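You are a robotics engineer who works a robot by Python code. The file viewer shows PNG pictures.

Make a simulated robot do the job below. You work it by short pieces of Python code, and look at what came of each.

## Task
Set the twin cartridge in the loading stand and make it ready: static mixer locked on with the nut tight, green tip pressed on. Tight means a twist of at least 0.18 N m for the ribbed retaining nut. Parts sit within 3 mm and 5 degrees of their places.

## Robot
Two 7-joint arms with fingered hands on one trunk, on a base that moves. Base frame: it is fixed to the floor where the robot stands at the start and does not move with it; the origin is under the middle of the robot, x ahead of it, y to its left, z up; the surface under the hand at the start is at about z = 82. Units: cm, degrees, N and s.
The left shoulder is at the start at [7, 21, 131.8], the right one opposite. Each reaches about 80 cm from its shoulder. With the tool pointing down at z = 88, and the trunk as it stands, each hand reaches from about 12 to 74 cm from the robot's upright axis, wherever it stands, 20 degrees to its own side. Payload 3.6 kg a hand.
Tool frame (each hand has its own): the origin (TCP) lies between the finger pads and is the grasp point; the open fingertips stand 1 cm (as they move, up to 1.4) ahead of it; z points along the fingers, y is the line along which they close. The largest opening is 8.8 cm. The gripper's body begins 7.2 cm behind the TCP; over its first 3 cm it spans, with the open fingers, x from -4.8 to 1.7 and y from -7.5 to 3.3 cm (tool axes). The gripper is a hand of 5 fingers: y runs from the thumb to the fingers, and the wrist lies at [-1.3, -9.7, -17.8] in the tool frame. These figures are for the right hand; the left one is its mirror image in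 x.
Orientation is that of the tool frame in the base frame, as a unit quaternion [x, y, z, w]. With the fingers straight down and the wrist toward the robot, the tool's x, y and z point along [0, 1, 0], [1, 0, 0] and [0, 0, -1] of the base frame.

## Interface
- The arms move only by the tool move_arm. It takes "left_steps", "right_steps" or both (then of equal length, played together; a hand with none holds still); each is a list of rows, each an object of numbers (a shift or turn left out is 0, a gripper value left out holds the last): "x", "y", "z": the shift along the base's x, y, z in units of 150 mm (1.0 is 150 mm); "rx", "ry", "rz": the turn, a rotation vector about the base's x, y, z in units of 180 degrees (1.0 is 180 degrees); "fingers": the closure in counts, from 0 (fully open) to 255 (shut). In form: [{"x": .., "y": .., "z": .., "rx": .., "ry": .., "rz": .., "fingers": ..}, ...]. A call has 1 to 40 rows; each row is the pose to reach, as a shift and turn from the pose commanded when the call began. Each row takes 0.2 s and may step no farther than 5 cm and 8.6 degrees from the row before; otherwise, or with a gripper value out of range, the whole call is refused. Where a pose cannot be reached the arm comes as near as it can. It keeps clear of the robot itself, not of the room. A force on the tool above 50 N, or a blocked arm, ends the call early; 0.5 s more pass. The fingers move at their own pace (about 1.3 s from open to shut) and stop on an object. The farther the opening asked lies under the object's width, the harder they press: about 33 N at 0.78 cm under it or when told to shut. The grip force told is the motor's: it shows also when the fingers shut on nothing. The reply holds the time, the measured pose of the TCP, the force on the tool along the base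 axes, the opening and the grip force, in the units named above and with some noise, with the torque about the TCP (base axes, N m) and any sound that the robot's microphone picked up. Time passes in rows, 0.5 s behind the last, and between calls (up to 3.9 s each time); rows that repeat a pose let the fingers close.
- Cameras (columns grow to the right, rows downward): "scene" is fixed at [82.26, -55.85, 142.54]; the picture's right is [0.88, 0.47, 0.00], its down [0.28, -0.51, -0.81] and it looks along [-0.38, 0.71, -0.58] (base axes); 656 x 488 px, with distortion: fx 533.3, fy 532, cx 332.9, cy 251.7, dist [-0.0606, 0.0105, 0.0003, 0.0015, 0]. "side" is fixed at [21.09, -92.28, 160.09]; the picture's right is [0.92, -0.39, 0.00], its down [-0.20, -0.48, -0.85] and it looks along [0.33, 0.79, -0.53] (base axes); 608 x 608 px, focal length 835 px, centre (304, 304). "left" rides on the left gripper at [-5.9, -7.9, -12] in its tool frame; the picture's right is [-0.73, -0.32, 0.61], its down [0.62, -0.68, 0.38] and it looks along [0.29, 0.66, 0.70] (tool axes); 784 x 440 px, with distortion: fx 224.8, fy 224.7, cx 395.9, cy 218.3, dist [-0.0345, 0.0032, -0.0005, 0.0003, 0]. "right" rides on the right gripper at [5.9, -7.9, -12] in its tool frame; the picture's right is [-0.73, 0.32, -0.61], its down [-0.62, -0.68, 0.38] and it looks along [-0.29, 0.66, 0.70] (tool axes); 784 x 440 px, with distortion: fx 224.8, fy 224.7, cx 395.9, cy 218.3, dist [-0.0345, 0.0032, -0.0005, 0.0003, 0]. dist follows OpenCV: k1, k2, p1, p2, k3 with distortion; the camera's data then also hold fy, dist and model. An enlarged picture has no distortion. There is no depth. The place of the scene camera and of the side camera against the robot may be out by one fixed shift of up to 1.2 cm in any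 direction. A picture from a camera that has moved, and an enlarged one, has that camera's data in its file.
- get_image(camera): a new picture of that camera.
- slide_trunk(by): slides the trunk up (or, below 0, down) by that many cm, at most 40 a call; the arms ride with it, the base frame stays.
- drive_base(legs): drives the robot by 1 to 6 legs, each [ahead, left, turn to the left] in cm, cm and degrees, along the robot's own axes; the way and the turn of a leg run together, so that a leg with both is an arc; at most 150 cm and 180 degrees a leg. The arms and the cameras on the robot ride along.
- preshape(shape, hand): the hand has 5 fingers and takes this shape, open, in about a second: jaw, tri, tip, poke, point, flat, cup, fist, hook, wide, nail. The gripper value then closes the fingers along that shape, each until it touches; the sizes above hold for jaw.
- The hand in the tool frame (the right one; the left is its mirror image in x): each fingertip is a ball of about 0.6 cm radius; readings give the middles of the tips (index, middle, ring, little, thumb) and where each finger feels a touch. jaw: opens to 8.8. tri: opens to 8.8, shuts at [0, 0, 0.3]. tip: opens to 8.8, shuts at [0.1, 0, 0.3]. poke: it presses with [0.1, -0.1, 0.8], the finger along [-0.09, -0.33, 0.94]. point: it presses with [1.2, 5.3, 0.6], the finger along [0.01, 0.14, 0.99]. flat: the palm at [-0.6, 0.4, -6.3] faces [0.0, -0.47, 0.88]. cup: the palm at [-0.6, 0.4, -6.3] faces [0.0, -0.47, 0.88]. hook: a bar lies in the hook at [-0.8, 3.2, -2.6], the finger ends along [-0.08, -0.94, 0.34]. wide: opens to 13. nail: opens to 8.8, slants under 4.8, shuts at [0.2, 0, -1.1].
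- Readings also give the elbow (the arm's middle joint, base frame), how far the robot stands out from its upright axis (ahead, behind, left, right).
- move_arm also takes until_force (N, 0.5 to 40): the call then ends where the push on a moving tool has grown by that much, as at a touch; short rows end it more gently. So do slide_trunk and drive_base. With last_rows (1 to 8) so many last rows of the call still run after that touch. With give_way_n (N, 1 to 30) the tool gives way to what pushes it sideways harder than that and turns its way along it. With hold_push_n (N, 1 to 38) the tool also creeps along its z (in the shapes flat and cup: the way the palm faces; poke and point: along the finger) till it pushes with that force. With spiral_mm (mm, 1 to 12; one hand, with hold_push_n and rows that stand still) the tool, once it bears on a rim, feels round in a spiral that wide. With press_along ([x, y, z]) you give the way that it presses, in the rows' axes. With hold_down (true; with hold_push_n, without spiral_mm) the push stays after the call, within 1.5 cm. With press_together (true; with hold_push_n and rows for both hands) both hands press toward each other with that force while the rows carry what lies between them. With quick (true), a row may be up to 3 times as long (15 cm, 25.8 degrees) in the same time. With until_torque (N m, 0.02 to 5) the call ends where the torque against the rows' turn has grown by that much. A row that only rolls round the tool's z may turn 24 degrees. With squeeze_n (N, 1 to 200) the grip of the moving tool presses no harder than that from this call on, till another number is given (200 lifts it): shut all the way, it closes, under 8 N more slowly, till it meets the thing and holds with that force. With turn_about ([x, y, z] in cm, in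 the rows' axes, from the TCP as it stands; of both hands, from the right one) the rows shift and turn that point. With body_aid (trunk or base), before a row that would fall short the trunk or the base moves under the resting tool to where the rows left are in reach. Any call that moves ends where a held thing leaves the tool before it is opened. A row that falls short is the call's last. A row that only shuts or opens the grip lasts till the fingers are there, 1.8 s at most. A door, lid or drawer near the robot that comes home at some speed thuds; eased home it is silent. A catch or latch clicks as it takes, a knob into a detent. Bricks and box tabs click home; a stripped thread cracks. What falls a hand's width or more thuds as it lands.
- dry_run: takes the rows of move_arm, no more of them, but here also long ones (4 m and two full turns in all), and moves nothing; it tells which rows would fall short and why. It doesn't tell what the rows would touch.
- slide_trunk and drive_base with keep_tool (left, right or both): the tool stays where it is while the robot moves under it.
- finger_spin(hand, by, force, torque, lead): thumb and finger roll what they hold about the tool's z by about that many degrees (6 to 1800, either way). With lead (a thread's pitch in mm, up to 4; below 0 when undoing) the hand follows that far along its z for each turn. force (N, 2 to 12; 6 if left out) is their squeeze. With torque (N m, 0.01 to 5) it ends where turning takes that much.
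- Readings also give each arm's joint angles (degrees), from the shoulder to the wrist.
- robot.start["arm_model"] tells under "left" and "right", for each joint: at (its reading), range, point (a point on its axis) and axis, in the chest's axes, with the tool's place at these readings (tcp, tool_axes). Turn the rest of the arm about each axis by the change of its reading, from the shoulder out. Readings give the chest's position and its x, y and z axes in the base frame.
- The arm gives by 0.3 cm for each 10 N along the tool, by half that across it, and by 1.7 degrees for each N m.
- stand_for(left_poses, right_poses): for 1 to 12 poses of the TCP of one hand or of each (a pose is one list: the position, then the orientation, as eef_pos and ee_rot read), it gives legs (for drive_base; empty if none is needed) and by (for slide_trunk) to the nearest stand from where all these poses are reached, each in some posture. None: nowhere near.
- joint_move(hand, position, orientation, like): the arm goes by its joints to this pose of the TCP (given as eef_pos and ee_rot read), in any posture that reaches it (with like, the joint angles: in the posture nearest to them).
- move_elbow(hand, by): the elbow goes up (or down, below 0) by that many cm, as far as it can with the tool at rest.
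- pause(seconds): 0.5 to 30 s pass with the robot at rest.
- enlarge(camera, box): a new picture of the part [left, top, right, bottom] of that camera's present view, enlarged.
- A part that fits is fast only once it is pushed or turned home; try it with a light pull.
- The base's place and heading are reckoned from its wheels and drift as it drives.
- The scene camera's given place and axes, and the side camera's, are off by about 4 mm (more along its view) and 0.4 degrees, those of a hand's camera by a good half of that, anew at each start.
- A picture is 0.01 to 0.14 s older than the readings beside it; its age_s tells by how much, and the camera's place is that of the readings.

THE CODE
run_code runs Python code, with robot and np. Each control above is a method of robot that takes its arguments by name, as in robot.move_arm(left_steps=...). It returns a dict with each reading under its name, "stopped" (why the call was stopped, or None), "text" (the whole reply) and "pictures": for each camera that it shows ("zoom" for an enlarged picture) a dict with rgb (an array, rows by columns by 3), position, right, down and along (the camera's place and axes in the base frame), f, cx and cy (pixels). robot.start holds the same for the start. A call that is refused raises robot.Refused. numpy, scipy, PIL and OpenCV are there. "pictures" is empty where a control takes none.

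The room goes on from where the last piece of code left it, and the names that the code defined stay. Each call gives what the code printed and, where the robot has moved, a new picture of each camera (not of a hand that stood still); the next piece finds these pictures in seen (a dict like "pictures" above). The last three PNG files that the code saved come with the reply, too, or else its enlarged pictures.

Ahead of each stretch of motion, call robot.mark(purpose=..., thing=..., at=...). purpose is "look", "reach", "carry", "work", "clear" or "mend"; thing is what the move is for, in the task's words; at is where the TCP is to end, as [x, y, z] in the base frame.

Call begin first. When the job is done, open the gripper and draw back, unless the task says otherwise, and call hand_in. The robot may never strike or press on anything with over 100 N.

Request:
begin()

```text
The code runs in /workdir/runs/start0.
time_s: 0.0
left_eef_pos: [35.63, 29.56, 98.37]
left_ee_rot: [0.707, 0.707, 0.0, -0.001]
left_wrist_force: [0.1, 0.9, 0.8]
left_torque: [-0.01, 0.02, 0.0]
left_gripper_width: 8.79
left_finger_force: 0.0
left_shape: jaw
left_fingertips: [[-0.55, 4.89, 0.23], [0.89, 5.02, 0.27], [2.25, 5.05, 0.01], [3.63, 4.81, -1.63], [-0.01, -5.04, 0.04]]
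left_joint angles: [-23.9, 28.1, 13.0, 139.6, 25.3, -78.8, 13.5]
left_elbow: [-1.36, 36.05, 106.21]
right_eef_pos: [57.34, -7.22, 116.93]
right_ee_rot: [0.707, 0.707, -0.001, 0.0]
right_wrist_force: [-0.3, -0.1, -0.7]
right_torque: [0.0, 0.03, 0.01]
right_gripper_width: 8.78
right_finger_force: 0.0
right_shape: jaw
right_fingertips: [[0.49, 5.0, 0.15], [-1.01, 4.95, 0.35], [-2.27, 4.96, 0.01], [-3.62, 4.82, -1.63], [-0.08, -5.06, 0.05]]
right_joint angles: [92.1, 31.9, -87.2, 101.7, -122.4, 80.9, -108.4]
right_elbow: [34.58, -34.72, 133.04]
trunk travel left (down, up): [-85.3, 8.7]
robot x, y, heading: [0.21, -0.28, 0.0]
stands out: [63.6, 26.7, 43.0, 40.9]
chest position: [0.29, 0.06, 131.81]
chest axes: [[1.0, 0.0, -0.002], [0.0, 1.0, -0.0005], [0.002, 0.0005, 1.0]]
at 0 s; pictures: scene, right, left, side
```

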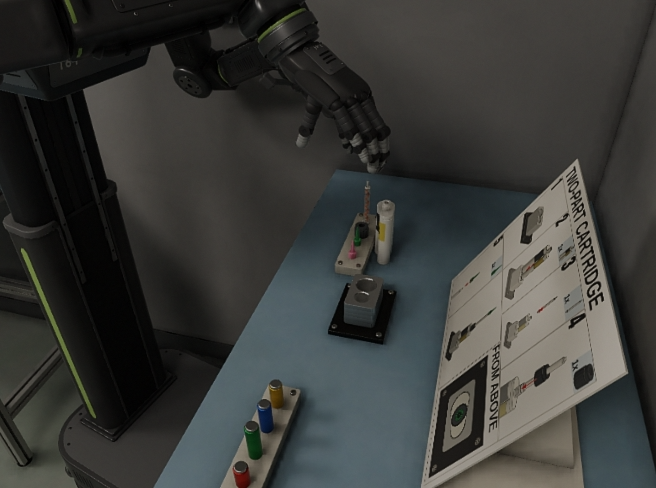

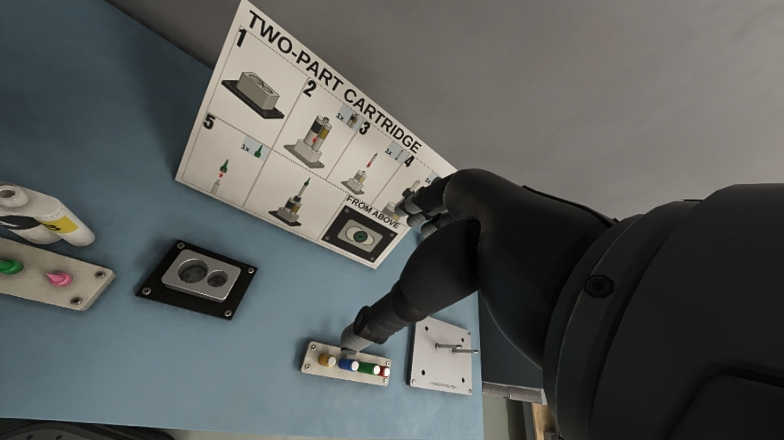

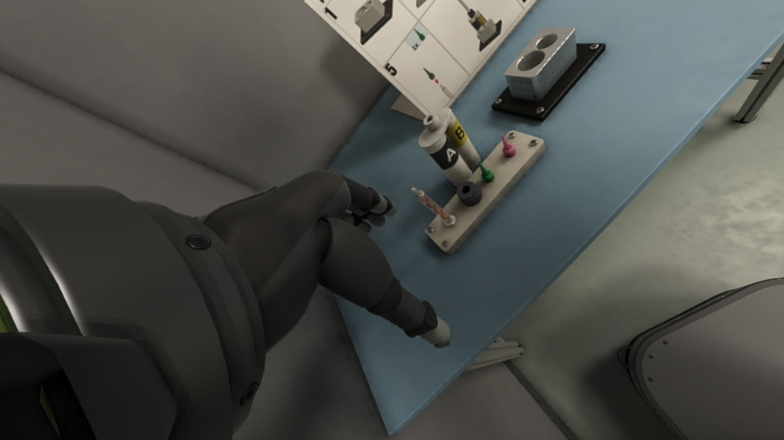

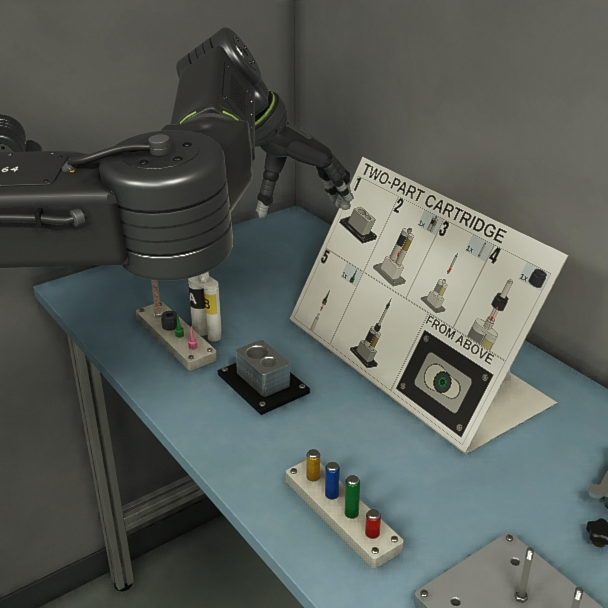

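```python
from PIL import Image
import cv2
def save(p,name):
    Image.fromarray(np.asarray(p['rgb']).astype(np.uint8)).save(name)
print(robot.start.keys())
print(robot.start['arm_model'])
for k,v in robot.start['pictures'].items():
    print(k,{a:(b if a!='rgb' else b.shape) for a,b in v.items()})
r=robot.enlarge(camera='side',box=[290,150,570,450]); save(r['pictures']['zoom'],'a.png')
print(r['text'])
print({a:(b if a!='rgb' else b.shape) for a,b in r['pictures']['zoom'].items()})
r=robot.enlarge(camera='side',box=[120,255,320,425]); save(r['pictures']['zoom'],'b.png')
r=robot.enlarge(camera='scene',box=[310,170,420,350]); save(r['pictures']['zoom'],'c.png')
```

```text
dict_keys(['stopped', 'text', 'time_s', 'left_eef_pos', 'left_ee_rot', 'left_wrist_force', 'left_torque', 'left_gripper_width', 'left_finger_force', 'left_shape', 'left_fingertips', 'left_joint angles', 'left_elbow', 'right_eef_pos', 'right_ee_rot', 'right_wrist_force', 'right_torque', 'right_gripper_width', 'right_finger_force', 'right_shape', 'right_fingertips', 'right_joint angles', 'right_elbow', 'trunk travel left (down, up)', 'robot x, y, heading', 'stands out', 'chest position', 'chest axes', 'pictures', 'arm_model'])
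{'left': {'at': [-23.9, 28.06, 12.97, 139.56, 25.26, -78.85, 13.53], 'range': [[-66.0, 170.0], [-23.0, 147.0], [-147.0, 147.0], [2.0, 144.0], [-164.0, 164.0], [-81.0, 81.0], [-172.0, 172.0]], 'point': [[6.73, 14.17, 0.04], [6.73, 20.97, 0.04], [3.46, 25.3, -7.39], [-1.47, 35.99, -25.59], [8.1, 35.17, -23.84], [25.47, 30.62, -15.48], [28.79, 30.62, -19.86]], 'axis': [[0.0, -1.0, -0.0005], [0.9151, 0.0002, -0.4033], [0.3559, -0.4708, 0.8073], [0.0204, -0.8597, -0.5104], [-0.8769, 0.2298, -0.4221], [-0.1864, -0.9722, -0.1419], [-0.6042, -0.0004, 0.7968]], 'slides': [False, False, False, False, False, False, False], 'tcp': [35.21, 29.37, -33.23], 'tool_axes': [[0.0, 1.0, 0.0005], [1.0, 0.0, 0.003], [0.003, 0.0005, -1.0]]}, 'right': {'at': [92.09, 31.93, -87.16, 101.67, -122.43, 80.89, -108.37], 'range': [[-66.0, 170.0], [-23.0, 147.0], [-147.0, 147.0], [2.0, 144.0], [-164.0, 164.0], [-81.0, 81.0], [-172.0, 172.0]], 'point': [[6.73, -14.3, 0.02], [6.73, -21.09, 0.02], [14.54, -25.96, 0.32], [34.28, -34.85, 1.22], [40.21, -27.12, 1.93], [47.01, -8.57, 3.16], [50.33, -8.57, -1.22]], 'axis': [[0.0, -1.0, -0.0005], [0.0384, 0.0005, -0.9993], [0.8481, -0.5289, 0.0324], [-0.0646, -0.0426, 0.997], [0.3435, 0.9371, 0.0623], [-0.7562, 0.3153, -0.5734], [0.6043, 0.0004, -0.7968]], 'slides': [False, False, False, False, False, False, False], 'tcp': [56.75, -7.3, -14.59], 'tool_axes': [[-0.0001, 1.0, 0.0004], [1.0, 0.0, 0.0031], [0.0031, 0.0004, -1.0]]}}
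scene {'position': array([ 82.26, -55.85, 142.54]), 'right': array([0.8809, 0.4734, 0.    ]), 'down': array([ 0.2766, -0.5148, -0.8115]), 'along': array([-0.3841,  0.7148, -0.5844]), 'f': 533.3, 'cx': 332.9, 'cy': 251.7, 'fy': 532.0, 'dist': array([-0.0606,  0.0105,  0.0003,  0.0015,  0.    ]), 'model': 'radial', 'age_s': 0.095, 'rgb': (488, 656, 3)}
right {'position': array([ 49.3 ,  -1.16, 129.05]), 'right': array([ 0.3225, -0.7263,  0.607 ]), 'down': array([-0.6819, -0.623 , -0.3832]), 'along': array([ 0.6565, -0.2903, -0.6962]), 'f': 224.8, 'cx': 395.9, 'cy': 218.3, 'fy': 224.7, 'dist': array([-0.0345,  0.0032, -0.0005,  0.0003,  0.    ]), 'model': 'radial', 'age_s': 0.078, 'rgb': (440, 784, 3)}
left {'position': array([ 27.75,  23.43, 110.26]), 'right': array([-0.323 , -0.727 , -0.6061]), 'down': array([-0.6818,  0.6228, -0.3837]), 'along': array([ 0.6564,  0.2893, -0.6967]), 'f': 224.8, 'cx': 395.9, 'cy': 218.3, 'fy': 224.7, 'dist': array([-0.0345,  0.0032, -0.0005,  0.0003,  0.    ]), 'model': 'radial', 'age_s': 0.068, 'rgb': (440, 784, 3)}
side {'position': array([ 21.09, -92.28, 160.09]), 'right': array([ 0.9227, -0.3856,  0.    ]), 'down': array([-0.2025, -0.4847, -0.8509]), 'along': array([ 0.3281,  0.7851, -0.5253]), 'f': 835.2, 'cx': 304.0, 'cy': 304.0, 'age_s': 0.088, 'rgb': (608, 608, 3)}
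2.03 times; it has an f, cx and cy of its own
{'position': array([ 21.09, -92.28, 160.09]), 'right': array([ 0.9227, -0.3856,  0.    ]), 'down': array([-0.2025, -0.4847, -0.8509]), 'along': array([ 0.3281,  0.7851, -0.5253]), 'f': 1692.7, 'cx': 48.6, 'cy': 312.1, 'age_s': 0.088, 'rgb': (608, 608, 3)}
at 0 s; pictures: a.png, b.png, c.png
```

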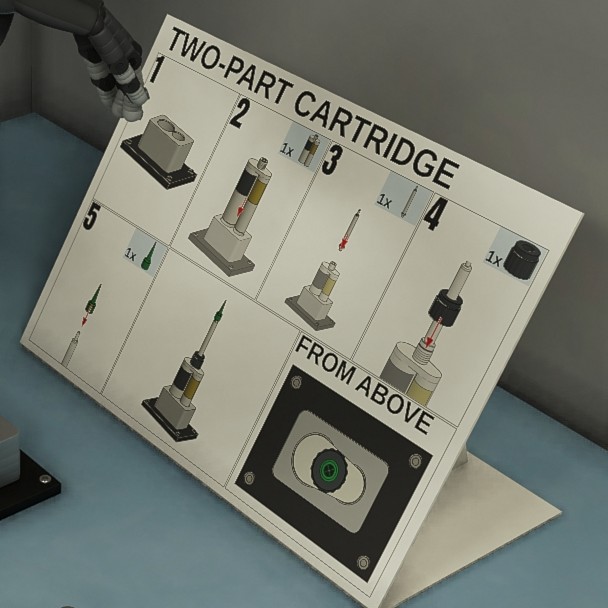

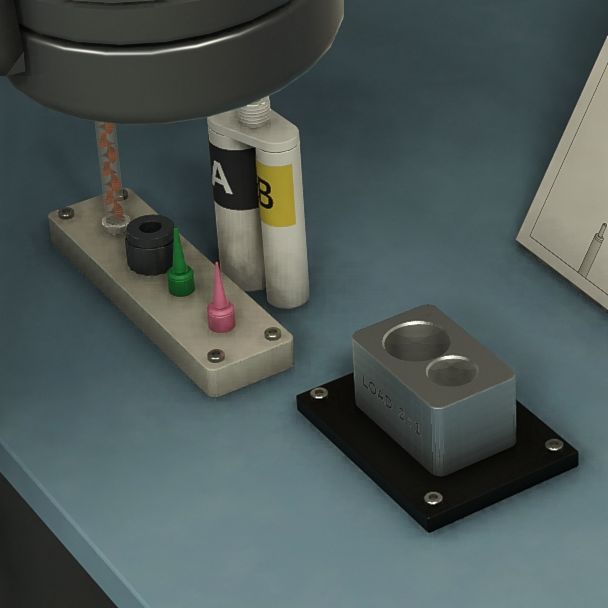

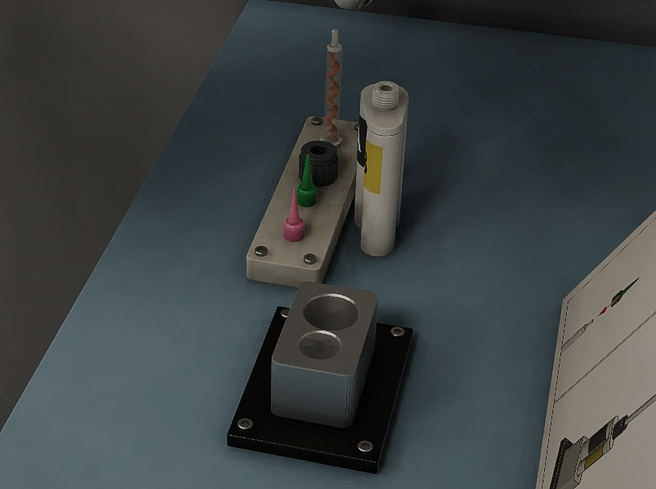

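```python
Z={}
def zoom(cam,box,name):
    r=robot.enlarge(camera=cam,box=box); p=r['pictures']['zoom']; Z[name]=p; save(p,name+'.png'); print(name,{a:(b if a!='rgb' else b.shape) for a,b in p.items()}); return p
zoom('side',[365,200,475,310],'s1')
zoom('side',[450,240,560,350],'s2')
zoom('side',[300,280,430,410],'s3')
```

```text
s1 {'position': array([ 21.09, -92.28, 160.09]), 'right': array([ 0.9227, -0.3856,  0.    ]), 'down': array([-0.2025, -0.4847, -0.8509]), 'along': array([ 0.3281,  0.7851, -0.5253]), 'f': 4616.6, 'cx': -337.2, 'cy': 574.8, 'age_s': 0.088, 'rgb': (608, 608, 3)}
s2 {'position': array([ 21.09, -92.28, 160.09]), 'right': array([ 0.9227, -0.3856,  0.    ]), 'down': array([-0.2025, -0.4847, -0.8509]), 'along': array([ 0.3281,  0.7851, -0.5253]), 'f': 4616.6, 'cx': -807.0, 'cy': 353.7, 'age_s': 0.088, 'rgb': (608, 608, 3)}
s3 {'position': array([ 21.09, -92.28, 160.09]), 'right': array([ 0.9227, -0.3856,  0.    ]), 'down': array([-0.2025, -0.4847, -0.8509]), 'along': array([ 0.3281,  0.7851, -0.5253]), 'f': 3906.3, 'cx': 18.7, 'cy': 112.2, 'age_s': 0.088, 'rgb': (608, 608, 3)}
at 0 s; pictures: s1.png, s2.png, s3.png
```

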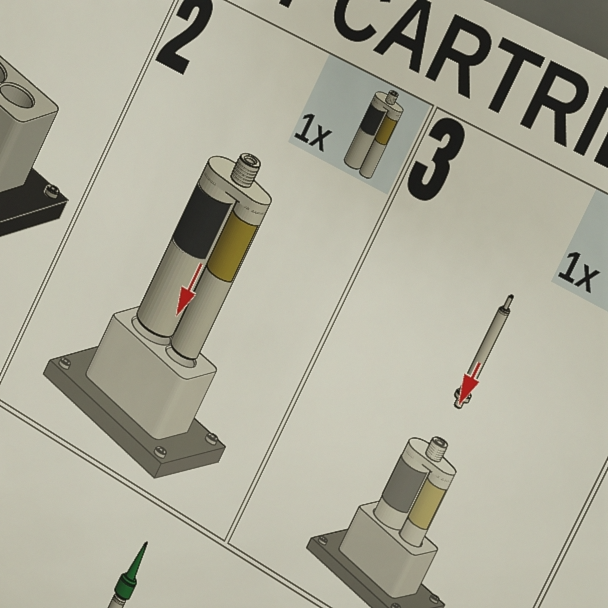

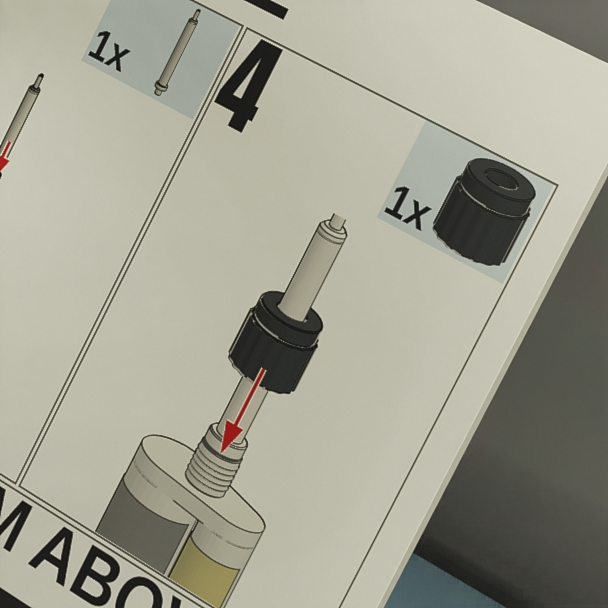

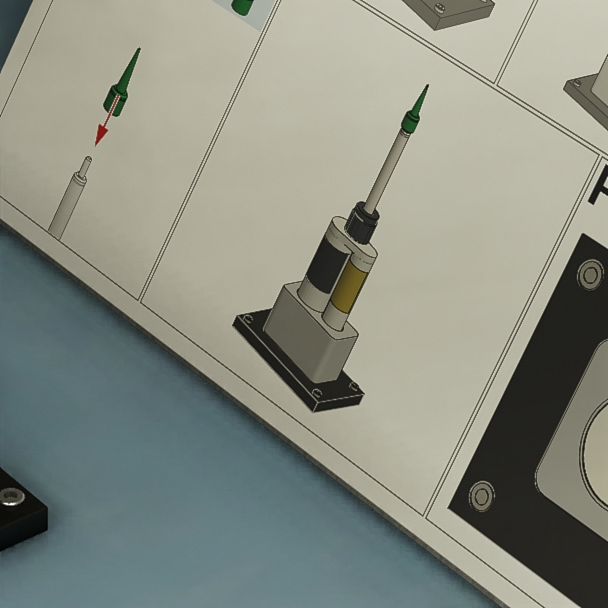

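```python
zoom('left',[395,95,555,255],'l1')
zoom('left',[480,10,620,130],'l2')
zoom('scene',[325,175,415,275],'c1')
```

```text
l1 {'position': array([ 27.75,  23.43, 110.26]), 'right': array([-0.323 , -0.727 , -0.6061]), 'down': array([-0.6818,  0.6228, -0.3837]), 'along': array([ 0.6564,  0.2893, -0.6967]), 'f': 607.9, 'cx': 172.4, 'cy': 342.1, 'age_s': 0.068, 'rgb': (443, 784, 3)}
l2 {'position': array([ 27.75,  23.43, 110.26]), 'right': array([-0.323 , -0.727 , -0.6061]), 'down': array([-0.6818,  0.6228, -0.3837]), 'along': array([ 0.6564,  0.2893, -0.6967]), 'f': 758.2, 'cx': -151.4, 'cy': 743.9, 'age_s': 0.068, 'rgb': (443, 784, 3)}
c1 {'position': array([ 82.26, -55.85, 142.54]), 'right': array([0.8809, 0.4734, 0.    ]), 'down': array([ 0.2766, -0.5148, -0.8115]), 'along': array([-0.3841,  0.7148, -0.5844]), 'f': 2594.3, 'cx': 147.1, 'cy': 374.9, 'age_s': 0.095, 'rgb': (489, 656, 3)}
at 0 s; pictures: l1.png, l2.png, c1.png
```

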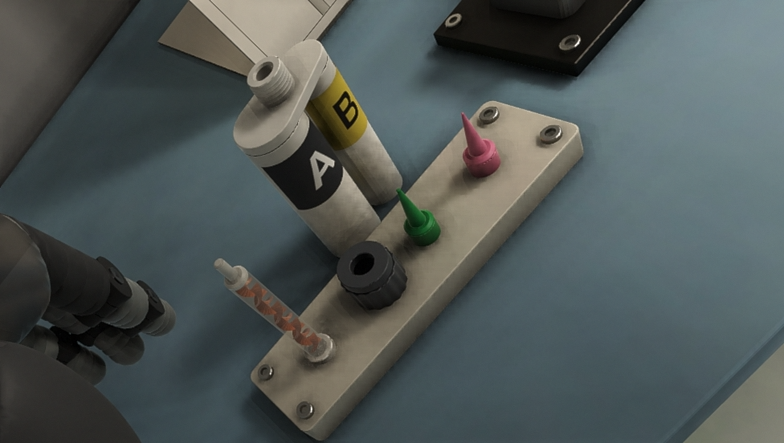

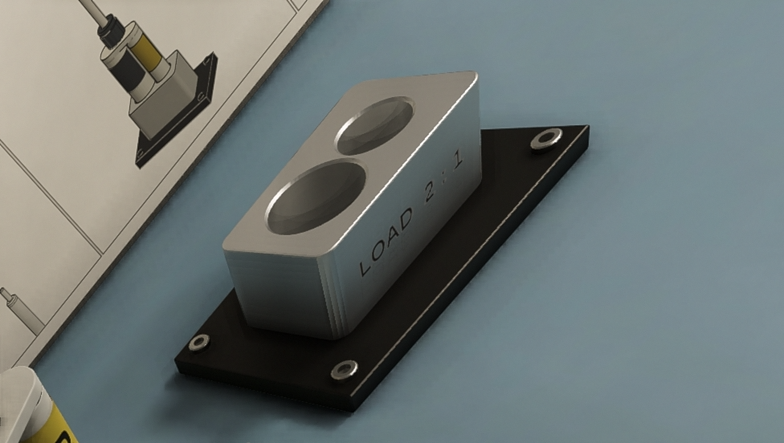

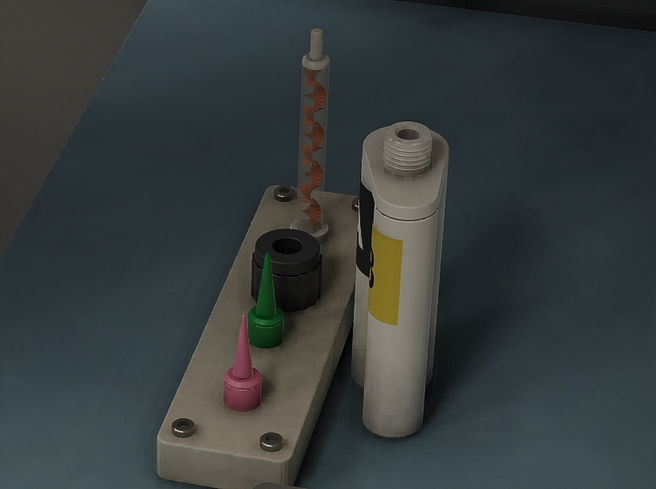

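```python
zoom('scene',[322,265,402,347],'c2')
zoom('side',[212,320,317,425],'s4')
zoom('side',[128,268,233,373],'s5')
```

```text
c2 {'position': array([ 82.26, -55.85, 142.54]), 'right': array([0.8809, 0.4734, 0.    ]), 'down': array([ 0.2766, -0.5148, -0.8115]), 'along': array([-0.3841,  0.7148, -0.5844]), 'f': 3162.0, 'cx': 155.1, 'cy': -78.9, 'age_s': 0.095, 'rgb': (489, 656, 3)}
s4 {'position': array([ 21.09, -92.28, 160.09]), 'right': array([ 0.9227, -0.3856,  0.    ]), 'down': array([-0.2025, -0.4847, -0.8509]), 'along': array([ 0.3281,  0.7851, -0.5253]), 'f': 4836.4, 'cx': 532.7, 'cy': -92.6, 'age_s': 0.088, 'rgb': (608, 608, 3)}
s5 {'position': array([ 21.09, -92.28, 160.09]), 'right': array([ 0.9227, -0.3856,  0.    ]), 'down': array([-0.2025, -0.4847, -0.8509]), 'along': array([ 0.3281,  0.7851, -0.5253]), 'f': 4836.4, 'cx': 1019.1, 'cy': 208.5, 'age_s': 0.088, 'rgb': (608, 608, 3)}
at 0 s; pictures: c2.png, s4.png, s5.png
```

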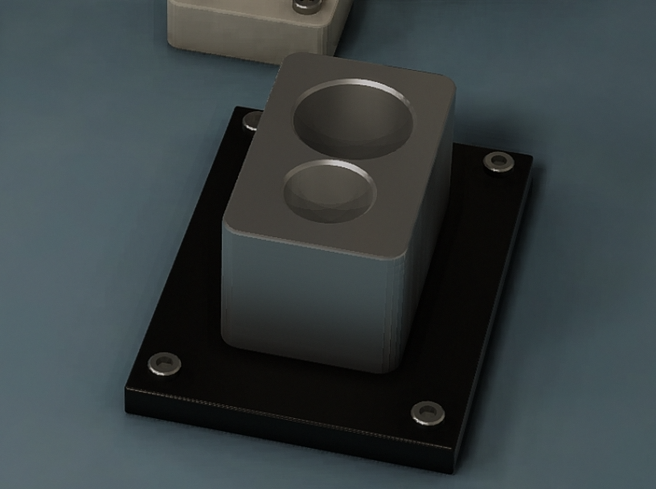

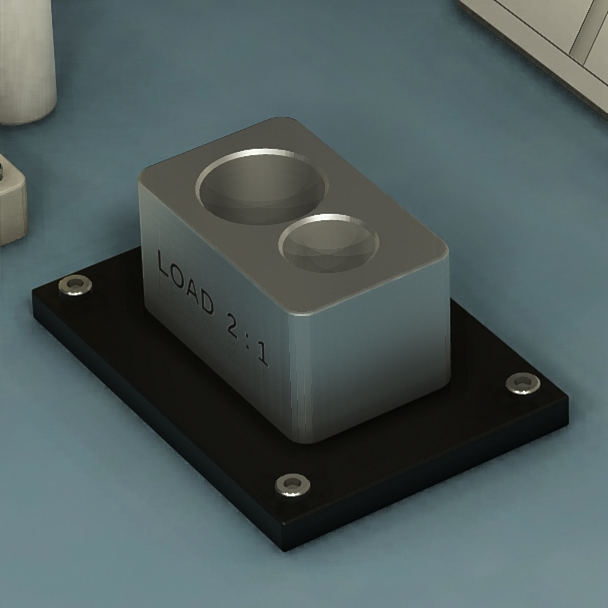

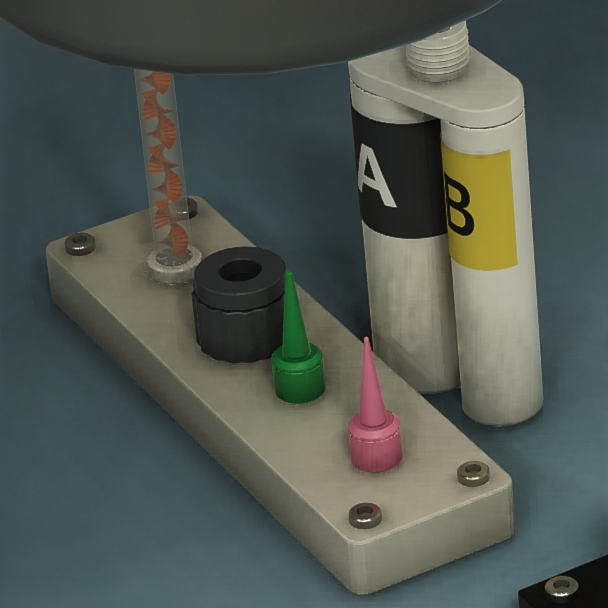

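```python
zoom('right',[130,230,265,325],'r1')
zoom('right',[0,170,135,320],'r2')
zoom('left',[400,150,530,240],'l3')
```

```text
r1 {'position': array([ 49.3 ,  -1.16, 129.05]), 'right': array([ 0.3225, -0.7263,  0.607 ]), 'down': array([-0.6819, -0.623 , -0.3832]), 'along': array([ 0.6565, -0.2903, -0.6962]), 'f': 985.5, 'cx': 1298.4, 'cy': -52.1, 'age_s': 0.078, 'rgb': (443, 784, 3)}
r2 {'position': array([ 49.3 ,  -1.16, 129.05]), 'right': array([ 0.3225, -0.7263,  0.607 ]), 'down': array([-0.6819, -0.623 , -0.3832]), 'along': array([ 0.6565, -0.2903, -0.6962]), 'f': 606.0, 'cx': 1180.4, 'cy': 141.2, 'age_s': 0.078, 'rgb': (443, 784, 3)}
l3 {'position': array([ 27.75,  23.43, 110.26]), 'right': array([-0.323 , -0.727 , -0.6061]), 'down': array([-0.6818,  0.6228, -0.3837]), 'along': array([ 0.6564,  0.2893, -0.6967]), 'f': 1092.1, 'cx': 51.4, 'cy': 336.5, 'age_s': 0.068, 'rgb': (443, 784, 3)}
at 0 s; pictures: r1.png, r2.png, l3.png
```

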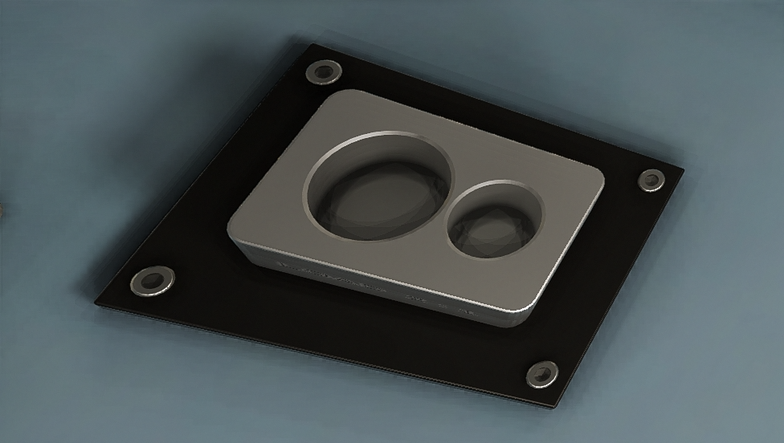

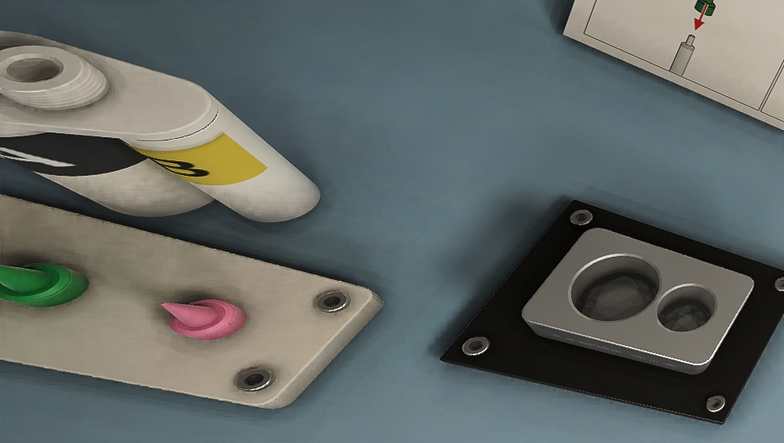

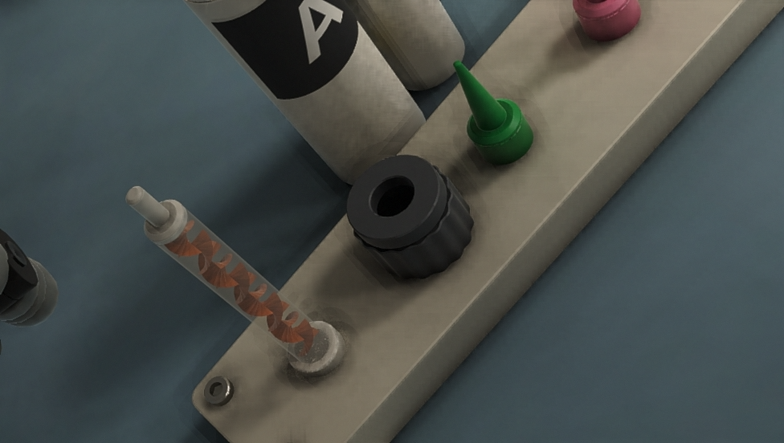

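```python
from scipy.optimize import least_squares
from scipy.spatial.transform import Rotation as Rot
np.set_printoptions(precision=3,suppress=True,linewidth=150)
camof={'r':'right','l':'left','s':'side','c':'scene'}
obs={
'SNL':{'r1':(152,280),'l2':(344,370),'s4':(75,285)},
'SNR':{'r1':(542,373),'l2':(547,138),'s4':(292,484),'c2':(164,363)},
'SFL':{'r1':(324,71),'l2':(199,342),'c2':(498,161)},
'SFR':{'r1':(651,179),'s4':(522,382),'c2':(428,412)},
'HA':{'r1':(379,186),'l2':(316,196),'s4':(262,186),'c2':(353,118)},
'HB':{'r1':(496,219),'l2':(374,126),'s4':(329,243),'c2':(329,191)},
'RNR':{'l1':(551,133),'s5':(365,513),'c1':(183,426),'r2':(254,379)},
'RFR':{'l1':(488,115),'s5':(473,471),'c1':(271,440),'r2':(331,301)},
'RNL':{'l1':(305,410),'s5':(80,242),'c1':(284,192)},
'RFL':{'l1':(265,372),'l3':(218,389),'s5':(185,206)},
'pink':{'l1':(464,114),'s5':(366,338),'c1':(244,315),'r2':(162,305)},
'green':{'l1':(399,191),'l3':(457,64),'s5':(289,272),'c1':(267,254)},
'nut':{'l1':(363,264),'l3':(393,196),'s5':(240,270),'c1':(287,245)},
'mix':{'l1':(219,263),'l3':(133,193),'c1':(317,31)},
'noz':{'l1':(264,70),'c1':(407,133),'r2':(34,69)},
}
def Rc(p): return np.array([p['right'],p['down'],p['along']]).T
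def proj(p,X,corr=None):
    R=Rc(p); c=np.array(p['position'],float)
    if corr is not None:
        c=c+corr[:3]; R=Rot.from_rotvec(np.radians(corr[3:6])).as_matrix()@R
    q=(np.asarray(X)-c)@R
    return np.stack([p['f']*q[...,0]/q[...,2]+p['cx'],p['f']*q[...,1]/q[...,2]+p['cy']],-1)
def ray(p,uv,corr=None):
    R=Rc(p); c=np.array(p['position'],float)
    if corr is not None:
        c=c+corr[:3]; R=Rot.from_rotvec(np.radians(corr[3:6])).as_matrix()@R
    d=R@np.array([(uv[0]-p['cx'])/p['f'],(uv[1]-p['cy'])/p['f'],1]); return c,d/np.linalg.norm(d)
def tri(rays):
    A=np.zeros((3,3));b=np.zeros(3)
    for c,d in rays:
        M=np.eye(3)-np.outer(d,d);A+=M;b+=M@c
    return np.linalg.solve(A,b)
def onz(p,uv,z,corr=None):
    c,d=ray(p,uv,corr); return c+d*(z-c[2])/d[2]
names=list(obs)
X0=np.array([tri([ray(Z[k],uv) for k,uv in obs[n].items()]) for n in names])
def unpack(x):
    sh=x[:3]; C={}
    for i,k in enumerate('rlsc'):
        C[k]=x[3+6*i:9+6*i].copy()
        if k in 'sc': C[k][:3]+=sh
    return C,x[27:].reshape(-1,3)
def res(x):
    C,X=unpack(x); r=[]
    for n,P in zip(names,X):
        for k,uv in obs[n].items():
            r+=list((proj(Z[k],P,C[k[0]])-uv)/1.2)
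    r+=list(x[:3]/0.7)
    for i,k in enumerate('rlsc'):
        s=(0.2,0.22) if k in 'rl' else (0.4,0.35)
        r+=list(x[3+6*i:6+6*i]/s[0])+list(x[6+6*i:9+6*i]/s[1])
    D=dict(zip(names,X))
    for grp in (['SNL','SNR','SFL','SFR'],['HA','HB'],['RNR','RFR','RNL','RFL'],['pink','green']):
        zz=np.array([D[g][2] for g in grp]); r+=list((zz-zz.mean())/0.01)
    return np.array(r)
s=least_squares(res,np.r_[np.zeros(27),X0.ravel()])
C,X=unpack(s.x); P=dict(zip(names,X))
print(s.cost,C)
for n,a,b in zip(names,X,X0): print(n,a,b,[np.round(proj(Z[k],a,C[k[0]])-uv,1) for k,uv in obs[n].items()])
print(np.sqrt(np.diag(np.linalg.inv(s.jac.T@s.jac)))[27:].reshape(-1,3)[[4,12,13,14]])
```

```text
10.02964104563897 {'r': array([ 0.114, -0.106, -0.252, -0.177, -0.043, -0.012]), 'l': array([-0.127,  0.106,  0.25 ,  0.038,  0.01 , -0.025]), 's': array([ 0.348, -0.181, -0.01 , -0.054, -0.053, -0.197]), 'c': array([ 0.028,  0.192,  0.057, -0.223,  0.012, -0.036])}
SNL [50.975  8.787 83.47 ] [50.548  9.03  83.697] [array([-0.,  0.]), array([ 0.7, -0.2]), array([ 0.1, -1. ])]
SNR [53.351 -1.467 83.472] [53.044 -1.183 83.509] [array([-0.3,  0.6]), array([0.1, 0. ]), array([ 0.5, -0. ]), array([ 0.2, -0.2])]
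SFL [57.944 10.381 83.473] [57.796 10.542 83.582] [array([-0.2,  0.4]), array([0.1, 0.2]), array([0.4, 0.4])]
SFR [60.327  0.163 83.474] [60.022  0.547 83.377] [array([-0.6,  0.1]), array([0.3, 0.5]), array([0.2, 0.1])]
HA [55.301  5.826 87.387] [54.966  6.099 87.45 ] [array([ 1.1, -0.5]), array([-0.8,  0.5]), array([-0.8,  0.5]), array([-0.6, -0.2])]
HB [56.045  2.77  87.385] [55.716  3.056 87.416] [array([-0.5, -0.5]), array([-0.2, -0.6]), array([0.4, 0.2]), array([-0.5, -0.2])]
RNR [46.829 13.024 84.203] [46.499 13.249 84.347] [array([0.2, 0.6]), array([ 0.1, -0.2]), array([ 0.2, -0.3]), array([0.4, 0.4])]
RFR [50.114 13.81  84.202] [49.773 14.042 84.33 ] [array([ 0.6, -0. ]), array([-0.3, -0.3]), array([ 0.6, -0.5]), array([0.3, 0.3])]
RNL [42.986 29.602 84.203] [42.591 29.53  84.513] [array([0. , 0.4]), array([ 0.3, -0.2]), array([-0.3,  0.2])]
RFL [46.332 30.345 84.203] [45.536 29.907 85.004] [array([-0.1, -0.6]), array([-0.4,  0.2]), array([-0.1,  0.6])]
pink [47.905 15.712 87.941] [47.55  15.932 88.074] [array([-0.7, -0.2]), array([-0.2,  0.7]), array([-0.9, -0.2]), array([ 0.1, -0.8])]
green [46.897 19.82  87.94 ] [46.475 19.87  88.19 ] [array([-0.5, -0.4]), array([0.7, 0.2]), array([-0.1, -0.4]), array([0.4, 0.1])]
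nut [46.225 23.018 86.289] [45.819 22.997 86.588] [array([-0.4, -0.1]), array([0., 0.]), array([ 0. , -0.2]), array([-0.4,  0.4])]
mix [45.255 27.279 93.597] [45.088 27.154 93.723] [array([-0.9, -0.6]), array([0.4, 0.3]), array([-0.1,  0.1])]
noz [51.889 20.894 94.128] [51.704 21.014 94.261] [array([ 0.1, -0.3]), array([0.6, 0.2]), array([-0.3,  0.4])]
[[0.186 0.166 0.238]
 [0.174 0.181 0.242]
 [0.175 0.189 0.21 ]
 [0.178 0.174 0.208]]
at 0 s; pictures: none, as the robot has not moved
```

```python
def T(o): 
    rs=[ray(Z[k],uv,C[k[0]]) for k,uv in o.items()]; X=tri(rs)
    return X,[np.round(proj(Z[k],X,C[k[0]])-uv,1) for k,uv in o.items()]
print('plate corner bottom',T({'s4':(284,551),'c2':(126,413),'l2':(588,147)}))
print('plate corner top',T({'s4':(283,524),'c2':(126,387),'l2':(589,126)}))
def zat(k,uv,xy):
    c,d=ray(Z[k],uv,C[k[0]]); t=((np.array(xy[:2])-c[:2])@d[:2])/(d[:2]@d[:2]); X=c+t*d
    n=np.array([d[1],-d[0]])/np.linalg.norm(d[:2])
    return round(X[2],2), round((X[:2]-xy[:2])@n,2)
# widths
def wid(k,a,b,X):
    c,d1=ray(Z[k],a,C[k[0]]);_,d2=ray(Z[k],b,C[k[0]]); return round(np.linalg.norm(d1-d2)*np.linalg.norm(np.array(X)-c),2)
print('holeA outer',wid('s4',(195,187),(329,186),P['HA']),'inner',wid('s4',(200,190),(324,189),P['HA']))
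print('holeB outer',wid('s4',(278,243),(380,243),P['HB']),'inner',wid('s4',(283,246),(375,246),P['HB']))
print('barrel B',wid('s5',(461,400),(542,395),[52,19,83]), wid('c1',(364,415),(423,415),[52,19,83]))
print('nut',wid('s5',(194,275),(286,268),P['nut']),wid('c1',(255,245),(320,245),P['nut']),wid('c1',(251,280),(322,280),P['nut']),'hole',wid('s5',(218,271),(262,269),P['nut']))
print('mixer',wid('c1',(301,100),(328,100),P['mix']),wid('s5',(141,150),(181,150),P['mix']-[0,0,6]),'tip',wid('c1',(310,45),(324,45),P['mix']),'flange',wid('s5',(147,264),(203,262),P['mix']-[0,0,9]))
print('green',wid('s5',(272,365),(323,362),P['green']))
print('noz',wid('c1',(384,150),(431,150),P['noz']),'bore',wid('c1',(395,133),(419,133),P['noz']))
print('mixer shoulder',zat('c1',(316,60),P['mix']),'flange top',zat('s5',(174,261),P['mix']),zat('c1',(309,227),P['mix']))
print('green hub top',zat('s5',(297,357),P['green']),'bottom',zat('s5',(300,387),P['green']))
print('nut bottom',zat('s5',(245,335),P['nut']))
print('noz bottom',zat('c1',(407,166),P['noz']),zat('s5',(439,68),P['noz']))
for z in (82.3,82.5):
    print(z,'B bottom',onz(Z['s5'],(502,403),z,C['s']),onz(Z['c1'],(393,420),z,C['c']))
```

```text
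plate corner bottom (array([52.736, -2.501, 82.262]), [array([1.2, 0.5]), array([-0.2, -1. ]), array([0.3, 0.3])])
plate corner top (array([52.724, -2.463, 83.138]), [array([ 0.3, -0.5]), array([-0.1,  0.3]), array([0.3, 0.2])])
holeA outer 3.5 inner 3.24
holeB outer 2.62 inner 2.36
barrel B 2.3 2.26
nut 2.59 2.58 2.82 hole 1.24
mixer 1.06 1.14 tip 0.55 flange 1.61
green 1.4
noz 1.71 bore 0.87
mixer shoulder (np.float64(92.3), np.float64(0.02)) flange top (np.float64(84.34), np.float64(-0.03)) (np.float64(84.45), np.float64(0.01))
green hub top (np.float64(85.1), np.float64(0.01)) bottom (np.float64(84.08), np.float64(0.01))
nut bottom (np.float64(84.08), np.float64(-0.04))
noz bottom (np.float64(92.74), np.float64(0.06)) (np.float64(92.78), np.float64(-0.01))
82.3 B bottom [52.628 19.407 82.3  ] [52.665 19.398 82.3  ]
82.5 B bottom [52.548 19.12  82.5  ] [52.763 19.149 82.5  ]
at 0 s; pictures: none, as the robot has not moved
```

```python
def circ(c,r,ax=(0,0,1),n=72):
    ax=np.array(ax,float);ax/=np.linalg.norm(ax)
    u=np.cross(ax,[1,0,0]);u/=np.linalg.norm(u);v=np.cross(ax,u)
    t=np.linspace(0,2*np.pi,n+1)[:,None]
    return np.array(c)+r*(np.cos(t)*u+np.sin(t)*v)
def sil(p,corr,a,b,r):
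    a=np.array(a,float);b=np.array(b,float);c=np.array(p['position'])+(corr[:3] if corr is not None else 0)
    ax=(b-a)/np.linalg.norm(b-a); w=c-a; w=w-(w@ax)*ax; D=np.linalg.norm(w); w/=D; n=np.cross(ax,w)
    cs=r/D; sn=np.sqrt(1-cs*cs)
    return [np.array([a+r*(cs*w+s*sn*n),b+r*(cs*w+s*sn*n)]) for s in (1,-1)]
def overlay(p,corr,cyls,name,scale=1.5,gain=1.3,lines=[]):
    im=np.clip(np.asarray(p['rgb']).astype(float)*gain,0,255).astype(np.uint8)
    im=cv2.resize(im,None,fx=scale,fy=scale,interpolation=cv2.INTER_CUBIC)
    L=list(lines)
    for a,b,r in cyls:
        ax=np.array(b,float)-np.array(a,float)
        L+= [circ(a,r,ax),circ(b,r,ax)]+sil(p,corr,a,b,r)
    for l in L:
        uv=(proj(p,np.array(l),corr)+0.5)*scale-0.5
        cv2.polylines(im,[np.round(uv*16).astype(np.int32)],False,(255,0,0),1,cv2.LINE_AA,4)
    Image.fromarray(im).save(name)
def linefit(k,pts,xy,r):
    out=[]
    for uv in pts:
        c,d=ray(Z[k],uv,C[k[0]]); n=np.array([d[1],-d[0]])/np.linalg.norm(d[:2]); out.append(abs((c[:2]-xy)@n)-r)
    return out
EB={'s5':[(461,400),(542,395),(526,130),(443,150)],'c1':[(364,415),(423,415),(437,225)],'l1':[(401,178),(340,72)],'r2':[(318,192),(225,112),(245,217)]}
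EA={'s5':[(351,100),(372,330)],'c1':[(353,370),(360,180),(448,170),(434,370)],'l1':[(245,153),(330,252),(376,212)],'l3':[(335,173),(215,25),(420,112)]}
for E,x0 in ((EA,[51.2,22.2,1.58]),(EB,[52.6,19.4,1.14])):
    s=least_squares(lambda x:np.concatenate([linefit(k,v,x[:2],x[2]) for k,v in E.items()]),x0,loss='soft_l1',f_scale=0.03);print(s.x,s.fun)
    if E is EA: cA=s.x
    else: cB=s.x
d=cA[:2]-cB[:2];print(np.linalg.norm(d),np.degrees(np.arctan2(d[1],d[0])),(cA[:2]+cB[:2])/2,P['noz'])
cy=[([*cA[:2],82.28],[*cA[:2],92.75],cA[2]),([*cB[:2],82.28],[*cB[:2],92.75],cB[2]),([*P['noz'][:2],92.75],P['noz'],0.85)]
for k in ('s5','c1','l1'): overlay(Z[k],C[k[0]],cy,'o'+k+'.png')
```

```text
[51.357 22.194  1.613] [ 0.058  0.002 -0.095  0.034 -0.004  0.052 -0.02   0.036  0.016 -0.008 -0.187 -0.071]
[52.626 19.418  1.147] [ 0.008  0.013  0.018  0.011 -0.049  0.018  0.006 -0.003  0.103 -0.108 -0.094 -0.01 ]
3.0520265361205747 114.54854039807617 [51.992 20.806] [51.889 20.894 94.128]
at 0 s; pictures: os5.png, oc1.png, ol1.png
```

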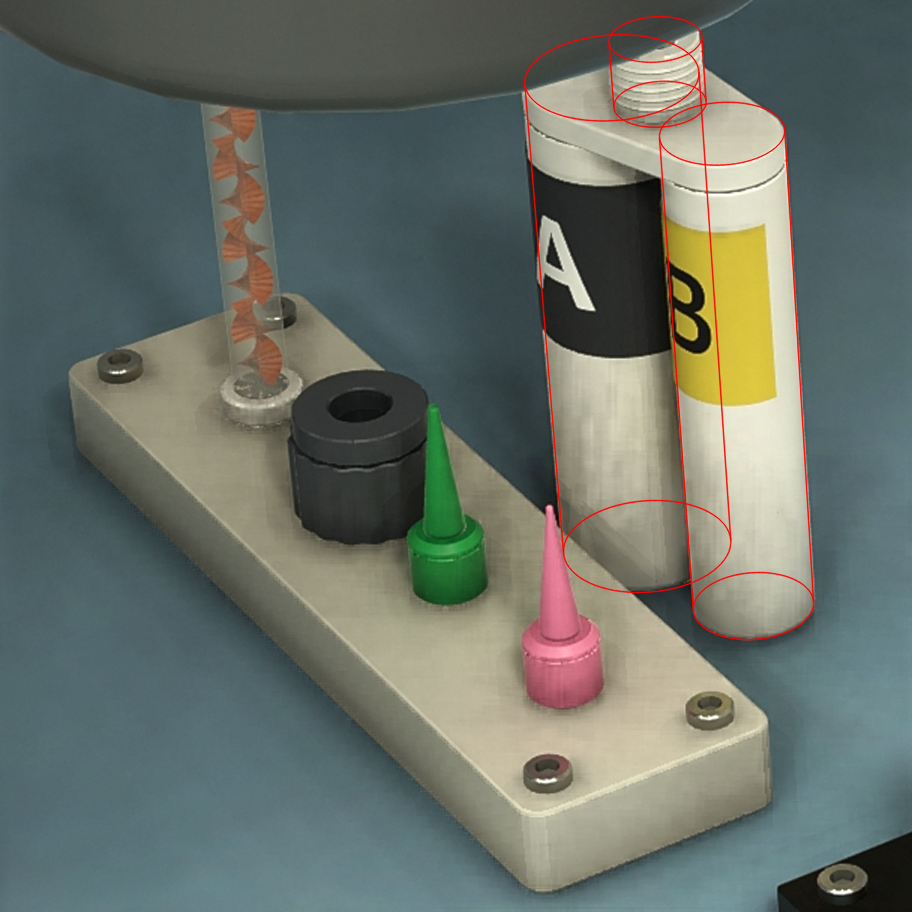

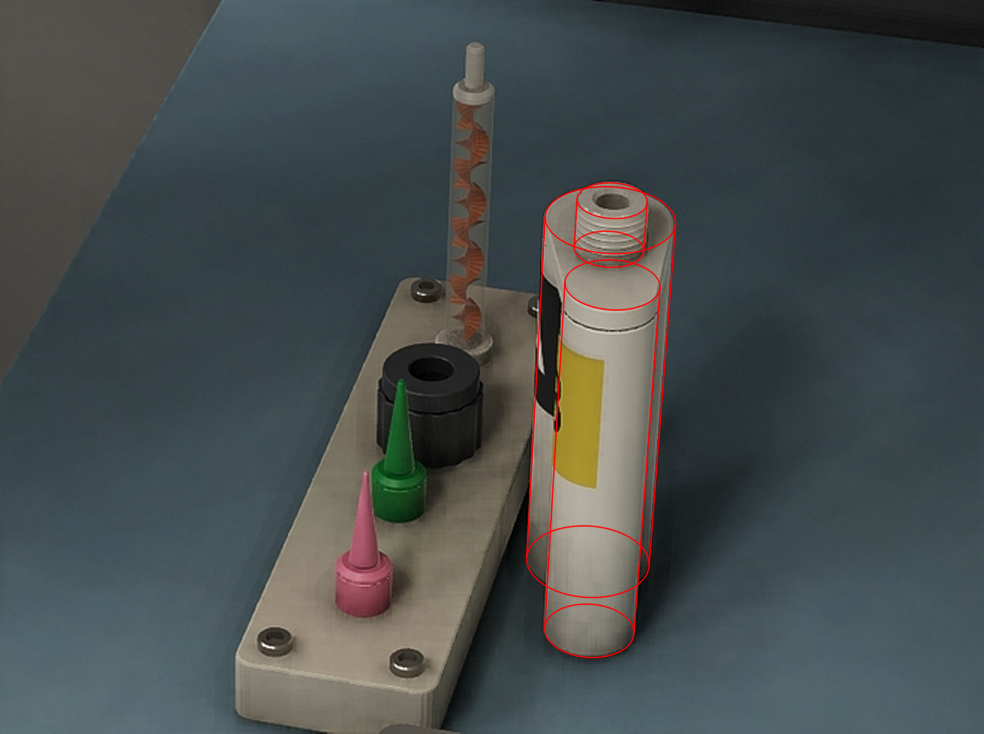

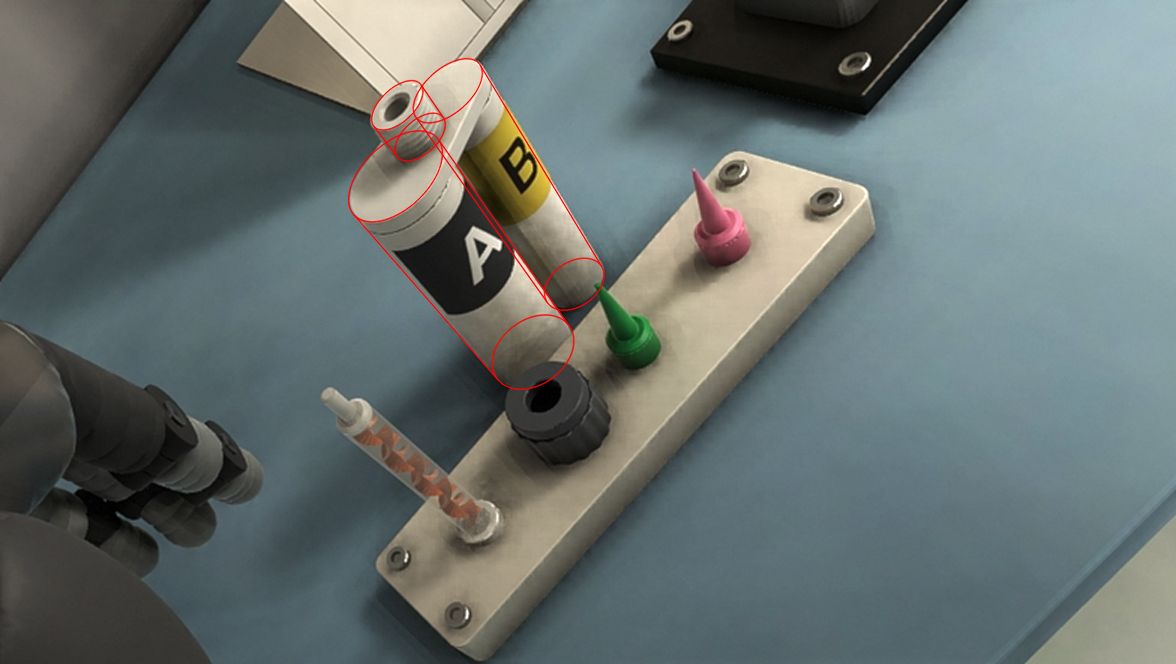

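```python
S0=robot.start['pictures']
def und(p,uv):
    if 'dist' not in p: return uv
    K=np.array([[p['f'],0,p['cx']],[0,p['fy'],p['cy']],[0,0,1]])
    q=cv2.undistortPoints(np.array([[uv]],float),K,np.array(p['dist']))[0,0]
    return (q[0]*p['f']+p['cx'],q[1]*p['f']+p['cy'])
for n,a,b in (('BL',(290,318),(451,279)),('TL',(362,157),(578,160)),('TR',(567,254),(627,373)),('BR',(464,450),(420,488)),('yellow pin',(313,453),(275,383))):
    print(n,tri([ray(S0['side'],a,C['s']),ray(S0['scene'],und(S0['scene'],b),C['c'])]))
R0=Rot.from_matrix(np.array([[0,1,0],[1,0,0],[0,0,-1.]]).T)
def ori(yaw,tilt=0): # tilt>0: left hand's body leans to its little-finger side
    return Rot.from_euler('z',yaw,degrees=True)*Rot.from_euler('x',-tilt,degrees=True)*R0
print(ori(0,30).apply([1.3,-9.7,-17.8]))
st=robot.start
cmd={h:[np.array(st[h+'_eef_pos'],float),Rot.from_quat(st[h+'_ee_rot'])] for h in ('left','right')}
def row(h,p,R,f=None):
    d=(np.array(p)-cmd[h][0])/15; rv=(R*cmd[h][1].inv()).as_rotvec()/np.pi
    r=dict(x=float(d[0]),y=float(d[1]),z=float(d[2]),rx=float(rv[0]),ry=float(rv[1]),rz=float(rv[2]))
    if f is not None: r['fingers']=int(round(f))
    return r
def cnt(w): return 255*(1-w/8.8)
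def dry(h,poses):
    r=robot.dry_run(**{h+'_steps':[row(h,*p) for p in poses]}); return r['text']
print(dry('right',[([48,-20,115],ori(0)),([36,-30,102],ori(0))]))
print(dry('left',[([51.3,22.2,98],ori(25)),([51.3,22.2,90.8],ori(25)),([51.3,22.2,98],ori(25)),([55.3,5.8,98],ori(13))]))
zoom('scene',[280,40,410,180],'h1')
```

```text
BL [65.897 18.849 83.266]
TL [ 80.599  23.03  108.379]
TR [ 89.932 -17.996 108.712]
BR [ 75.247 -21.092  83.266]
yellow pin [ 53.831 -18.833  88.111]
[-9.7   10.026 14.765]
every row is in reach
right fingertips at the last pose, as now bent (base frame): [[40.7, -29.5, 101.9], [40.8, -30.9, 101.8], [40.8, -32.3, 102.1], [40.6, -33.6, 103.7], [30.8, -30.0, 102.0]]
every row is in reach
left fingertips at the last pose, as now bent (base frame): [[60.1, 6.3, 97.8], [59.8, 7.7, 97.7], [59.5, 9.0, 98.0], [59.0, 10.3, 99.6], [50.3, 4.5, 97.9]]
h1 {'position': array([ 82.26, -55.85, 142.54]), 'right': array([0.881, 0.473, 0.   ]), 'down': array([ 0.277, -0.515, -0.811]), 'along': array([-0.384,  0.715, -0.584]), 'f': 1829.0, 'cx': 286.4, 'cy': 735.6, 'age_s': 0.095, 'rgb': (489, 656, 3)}
at 0 s; pictures: scene, side, h1.png
```

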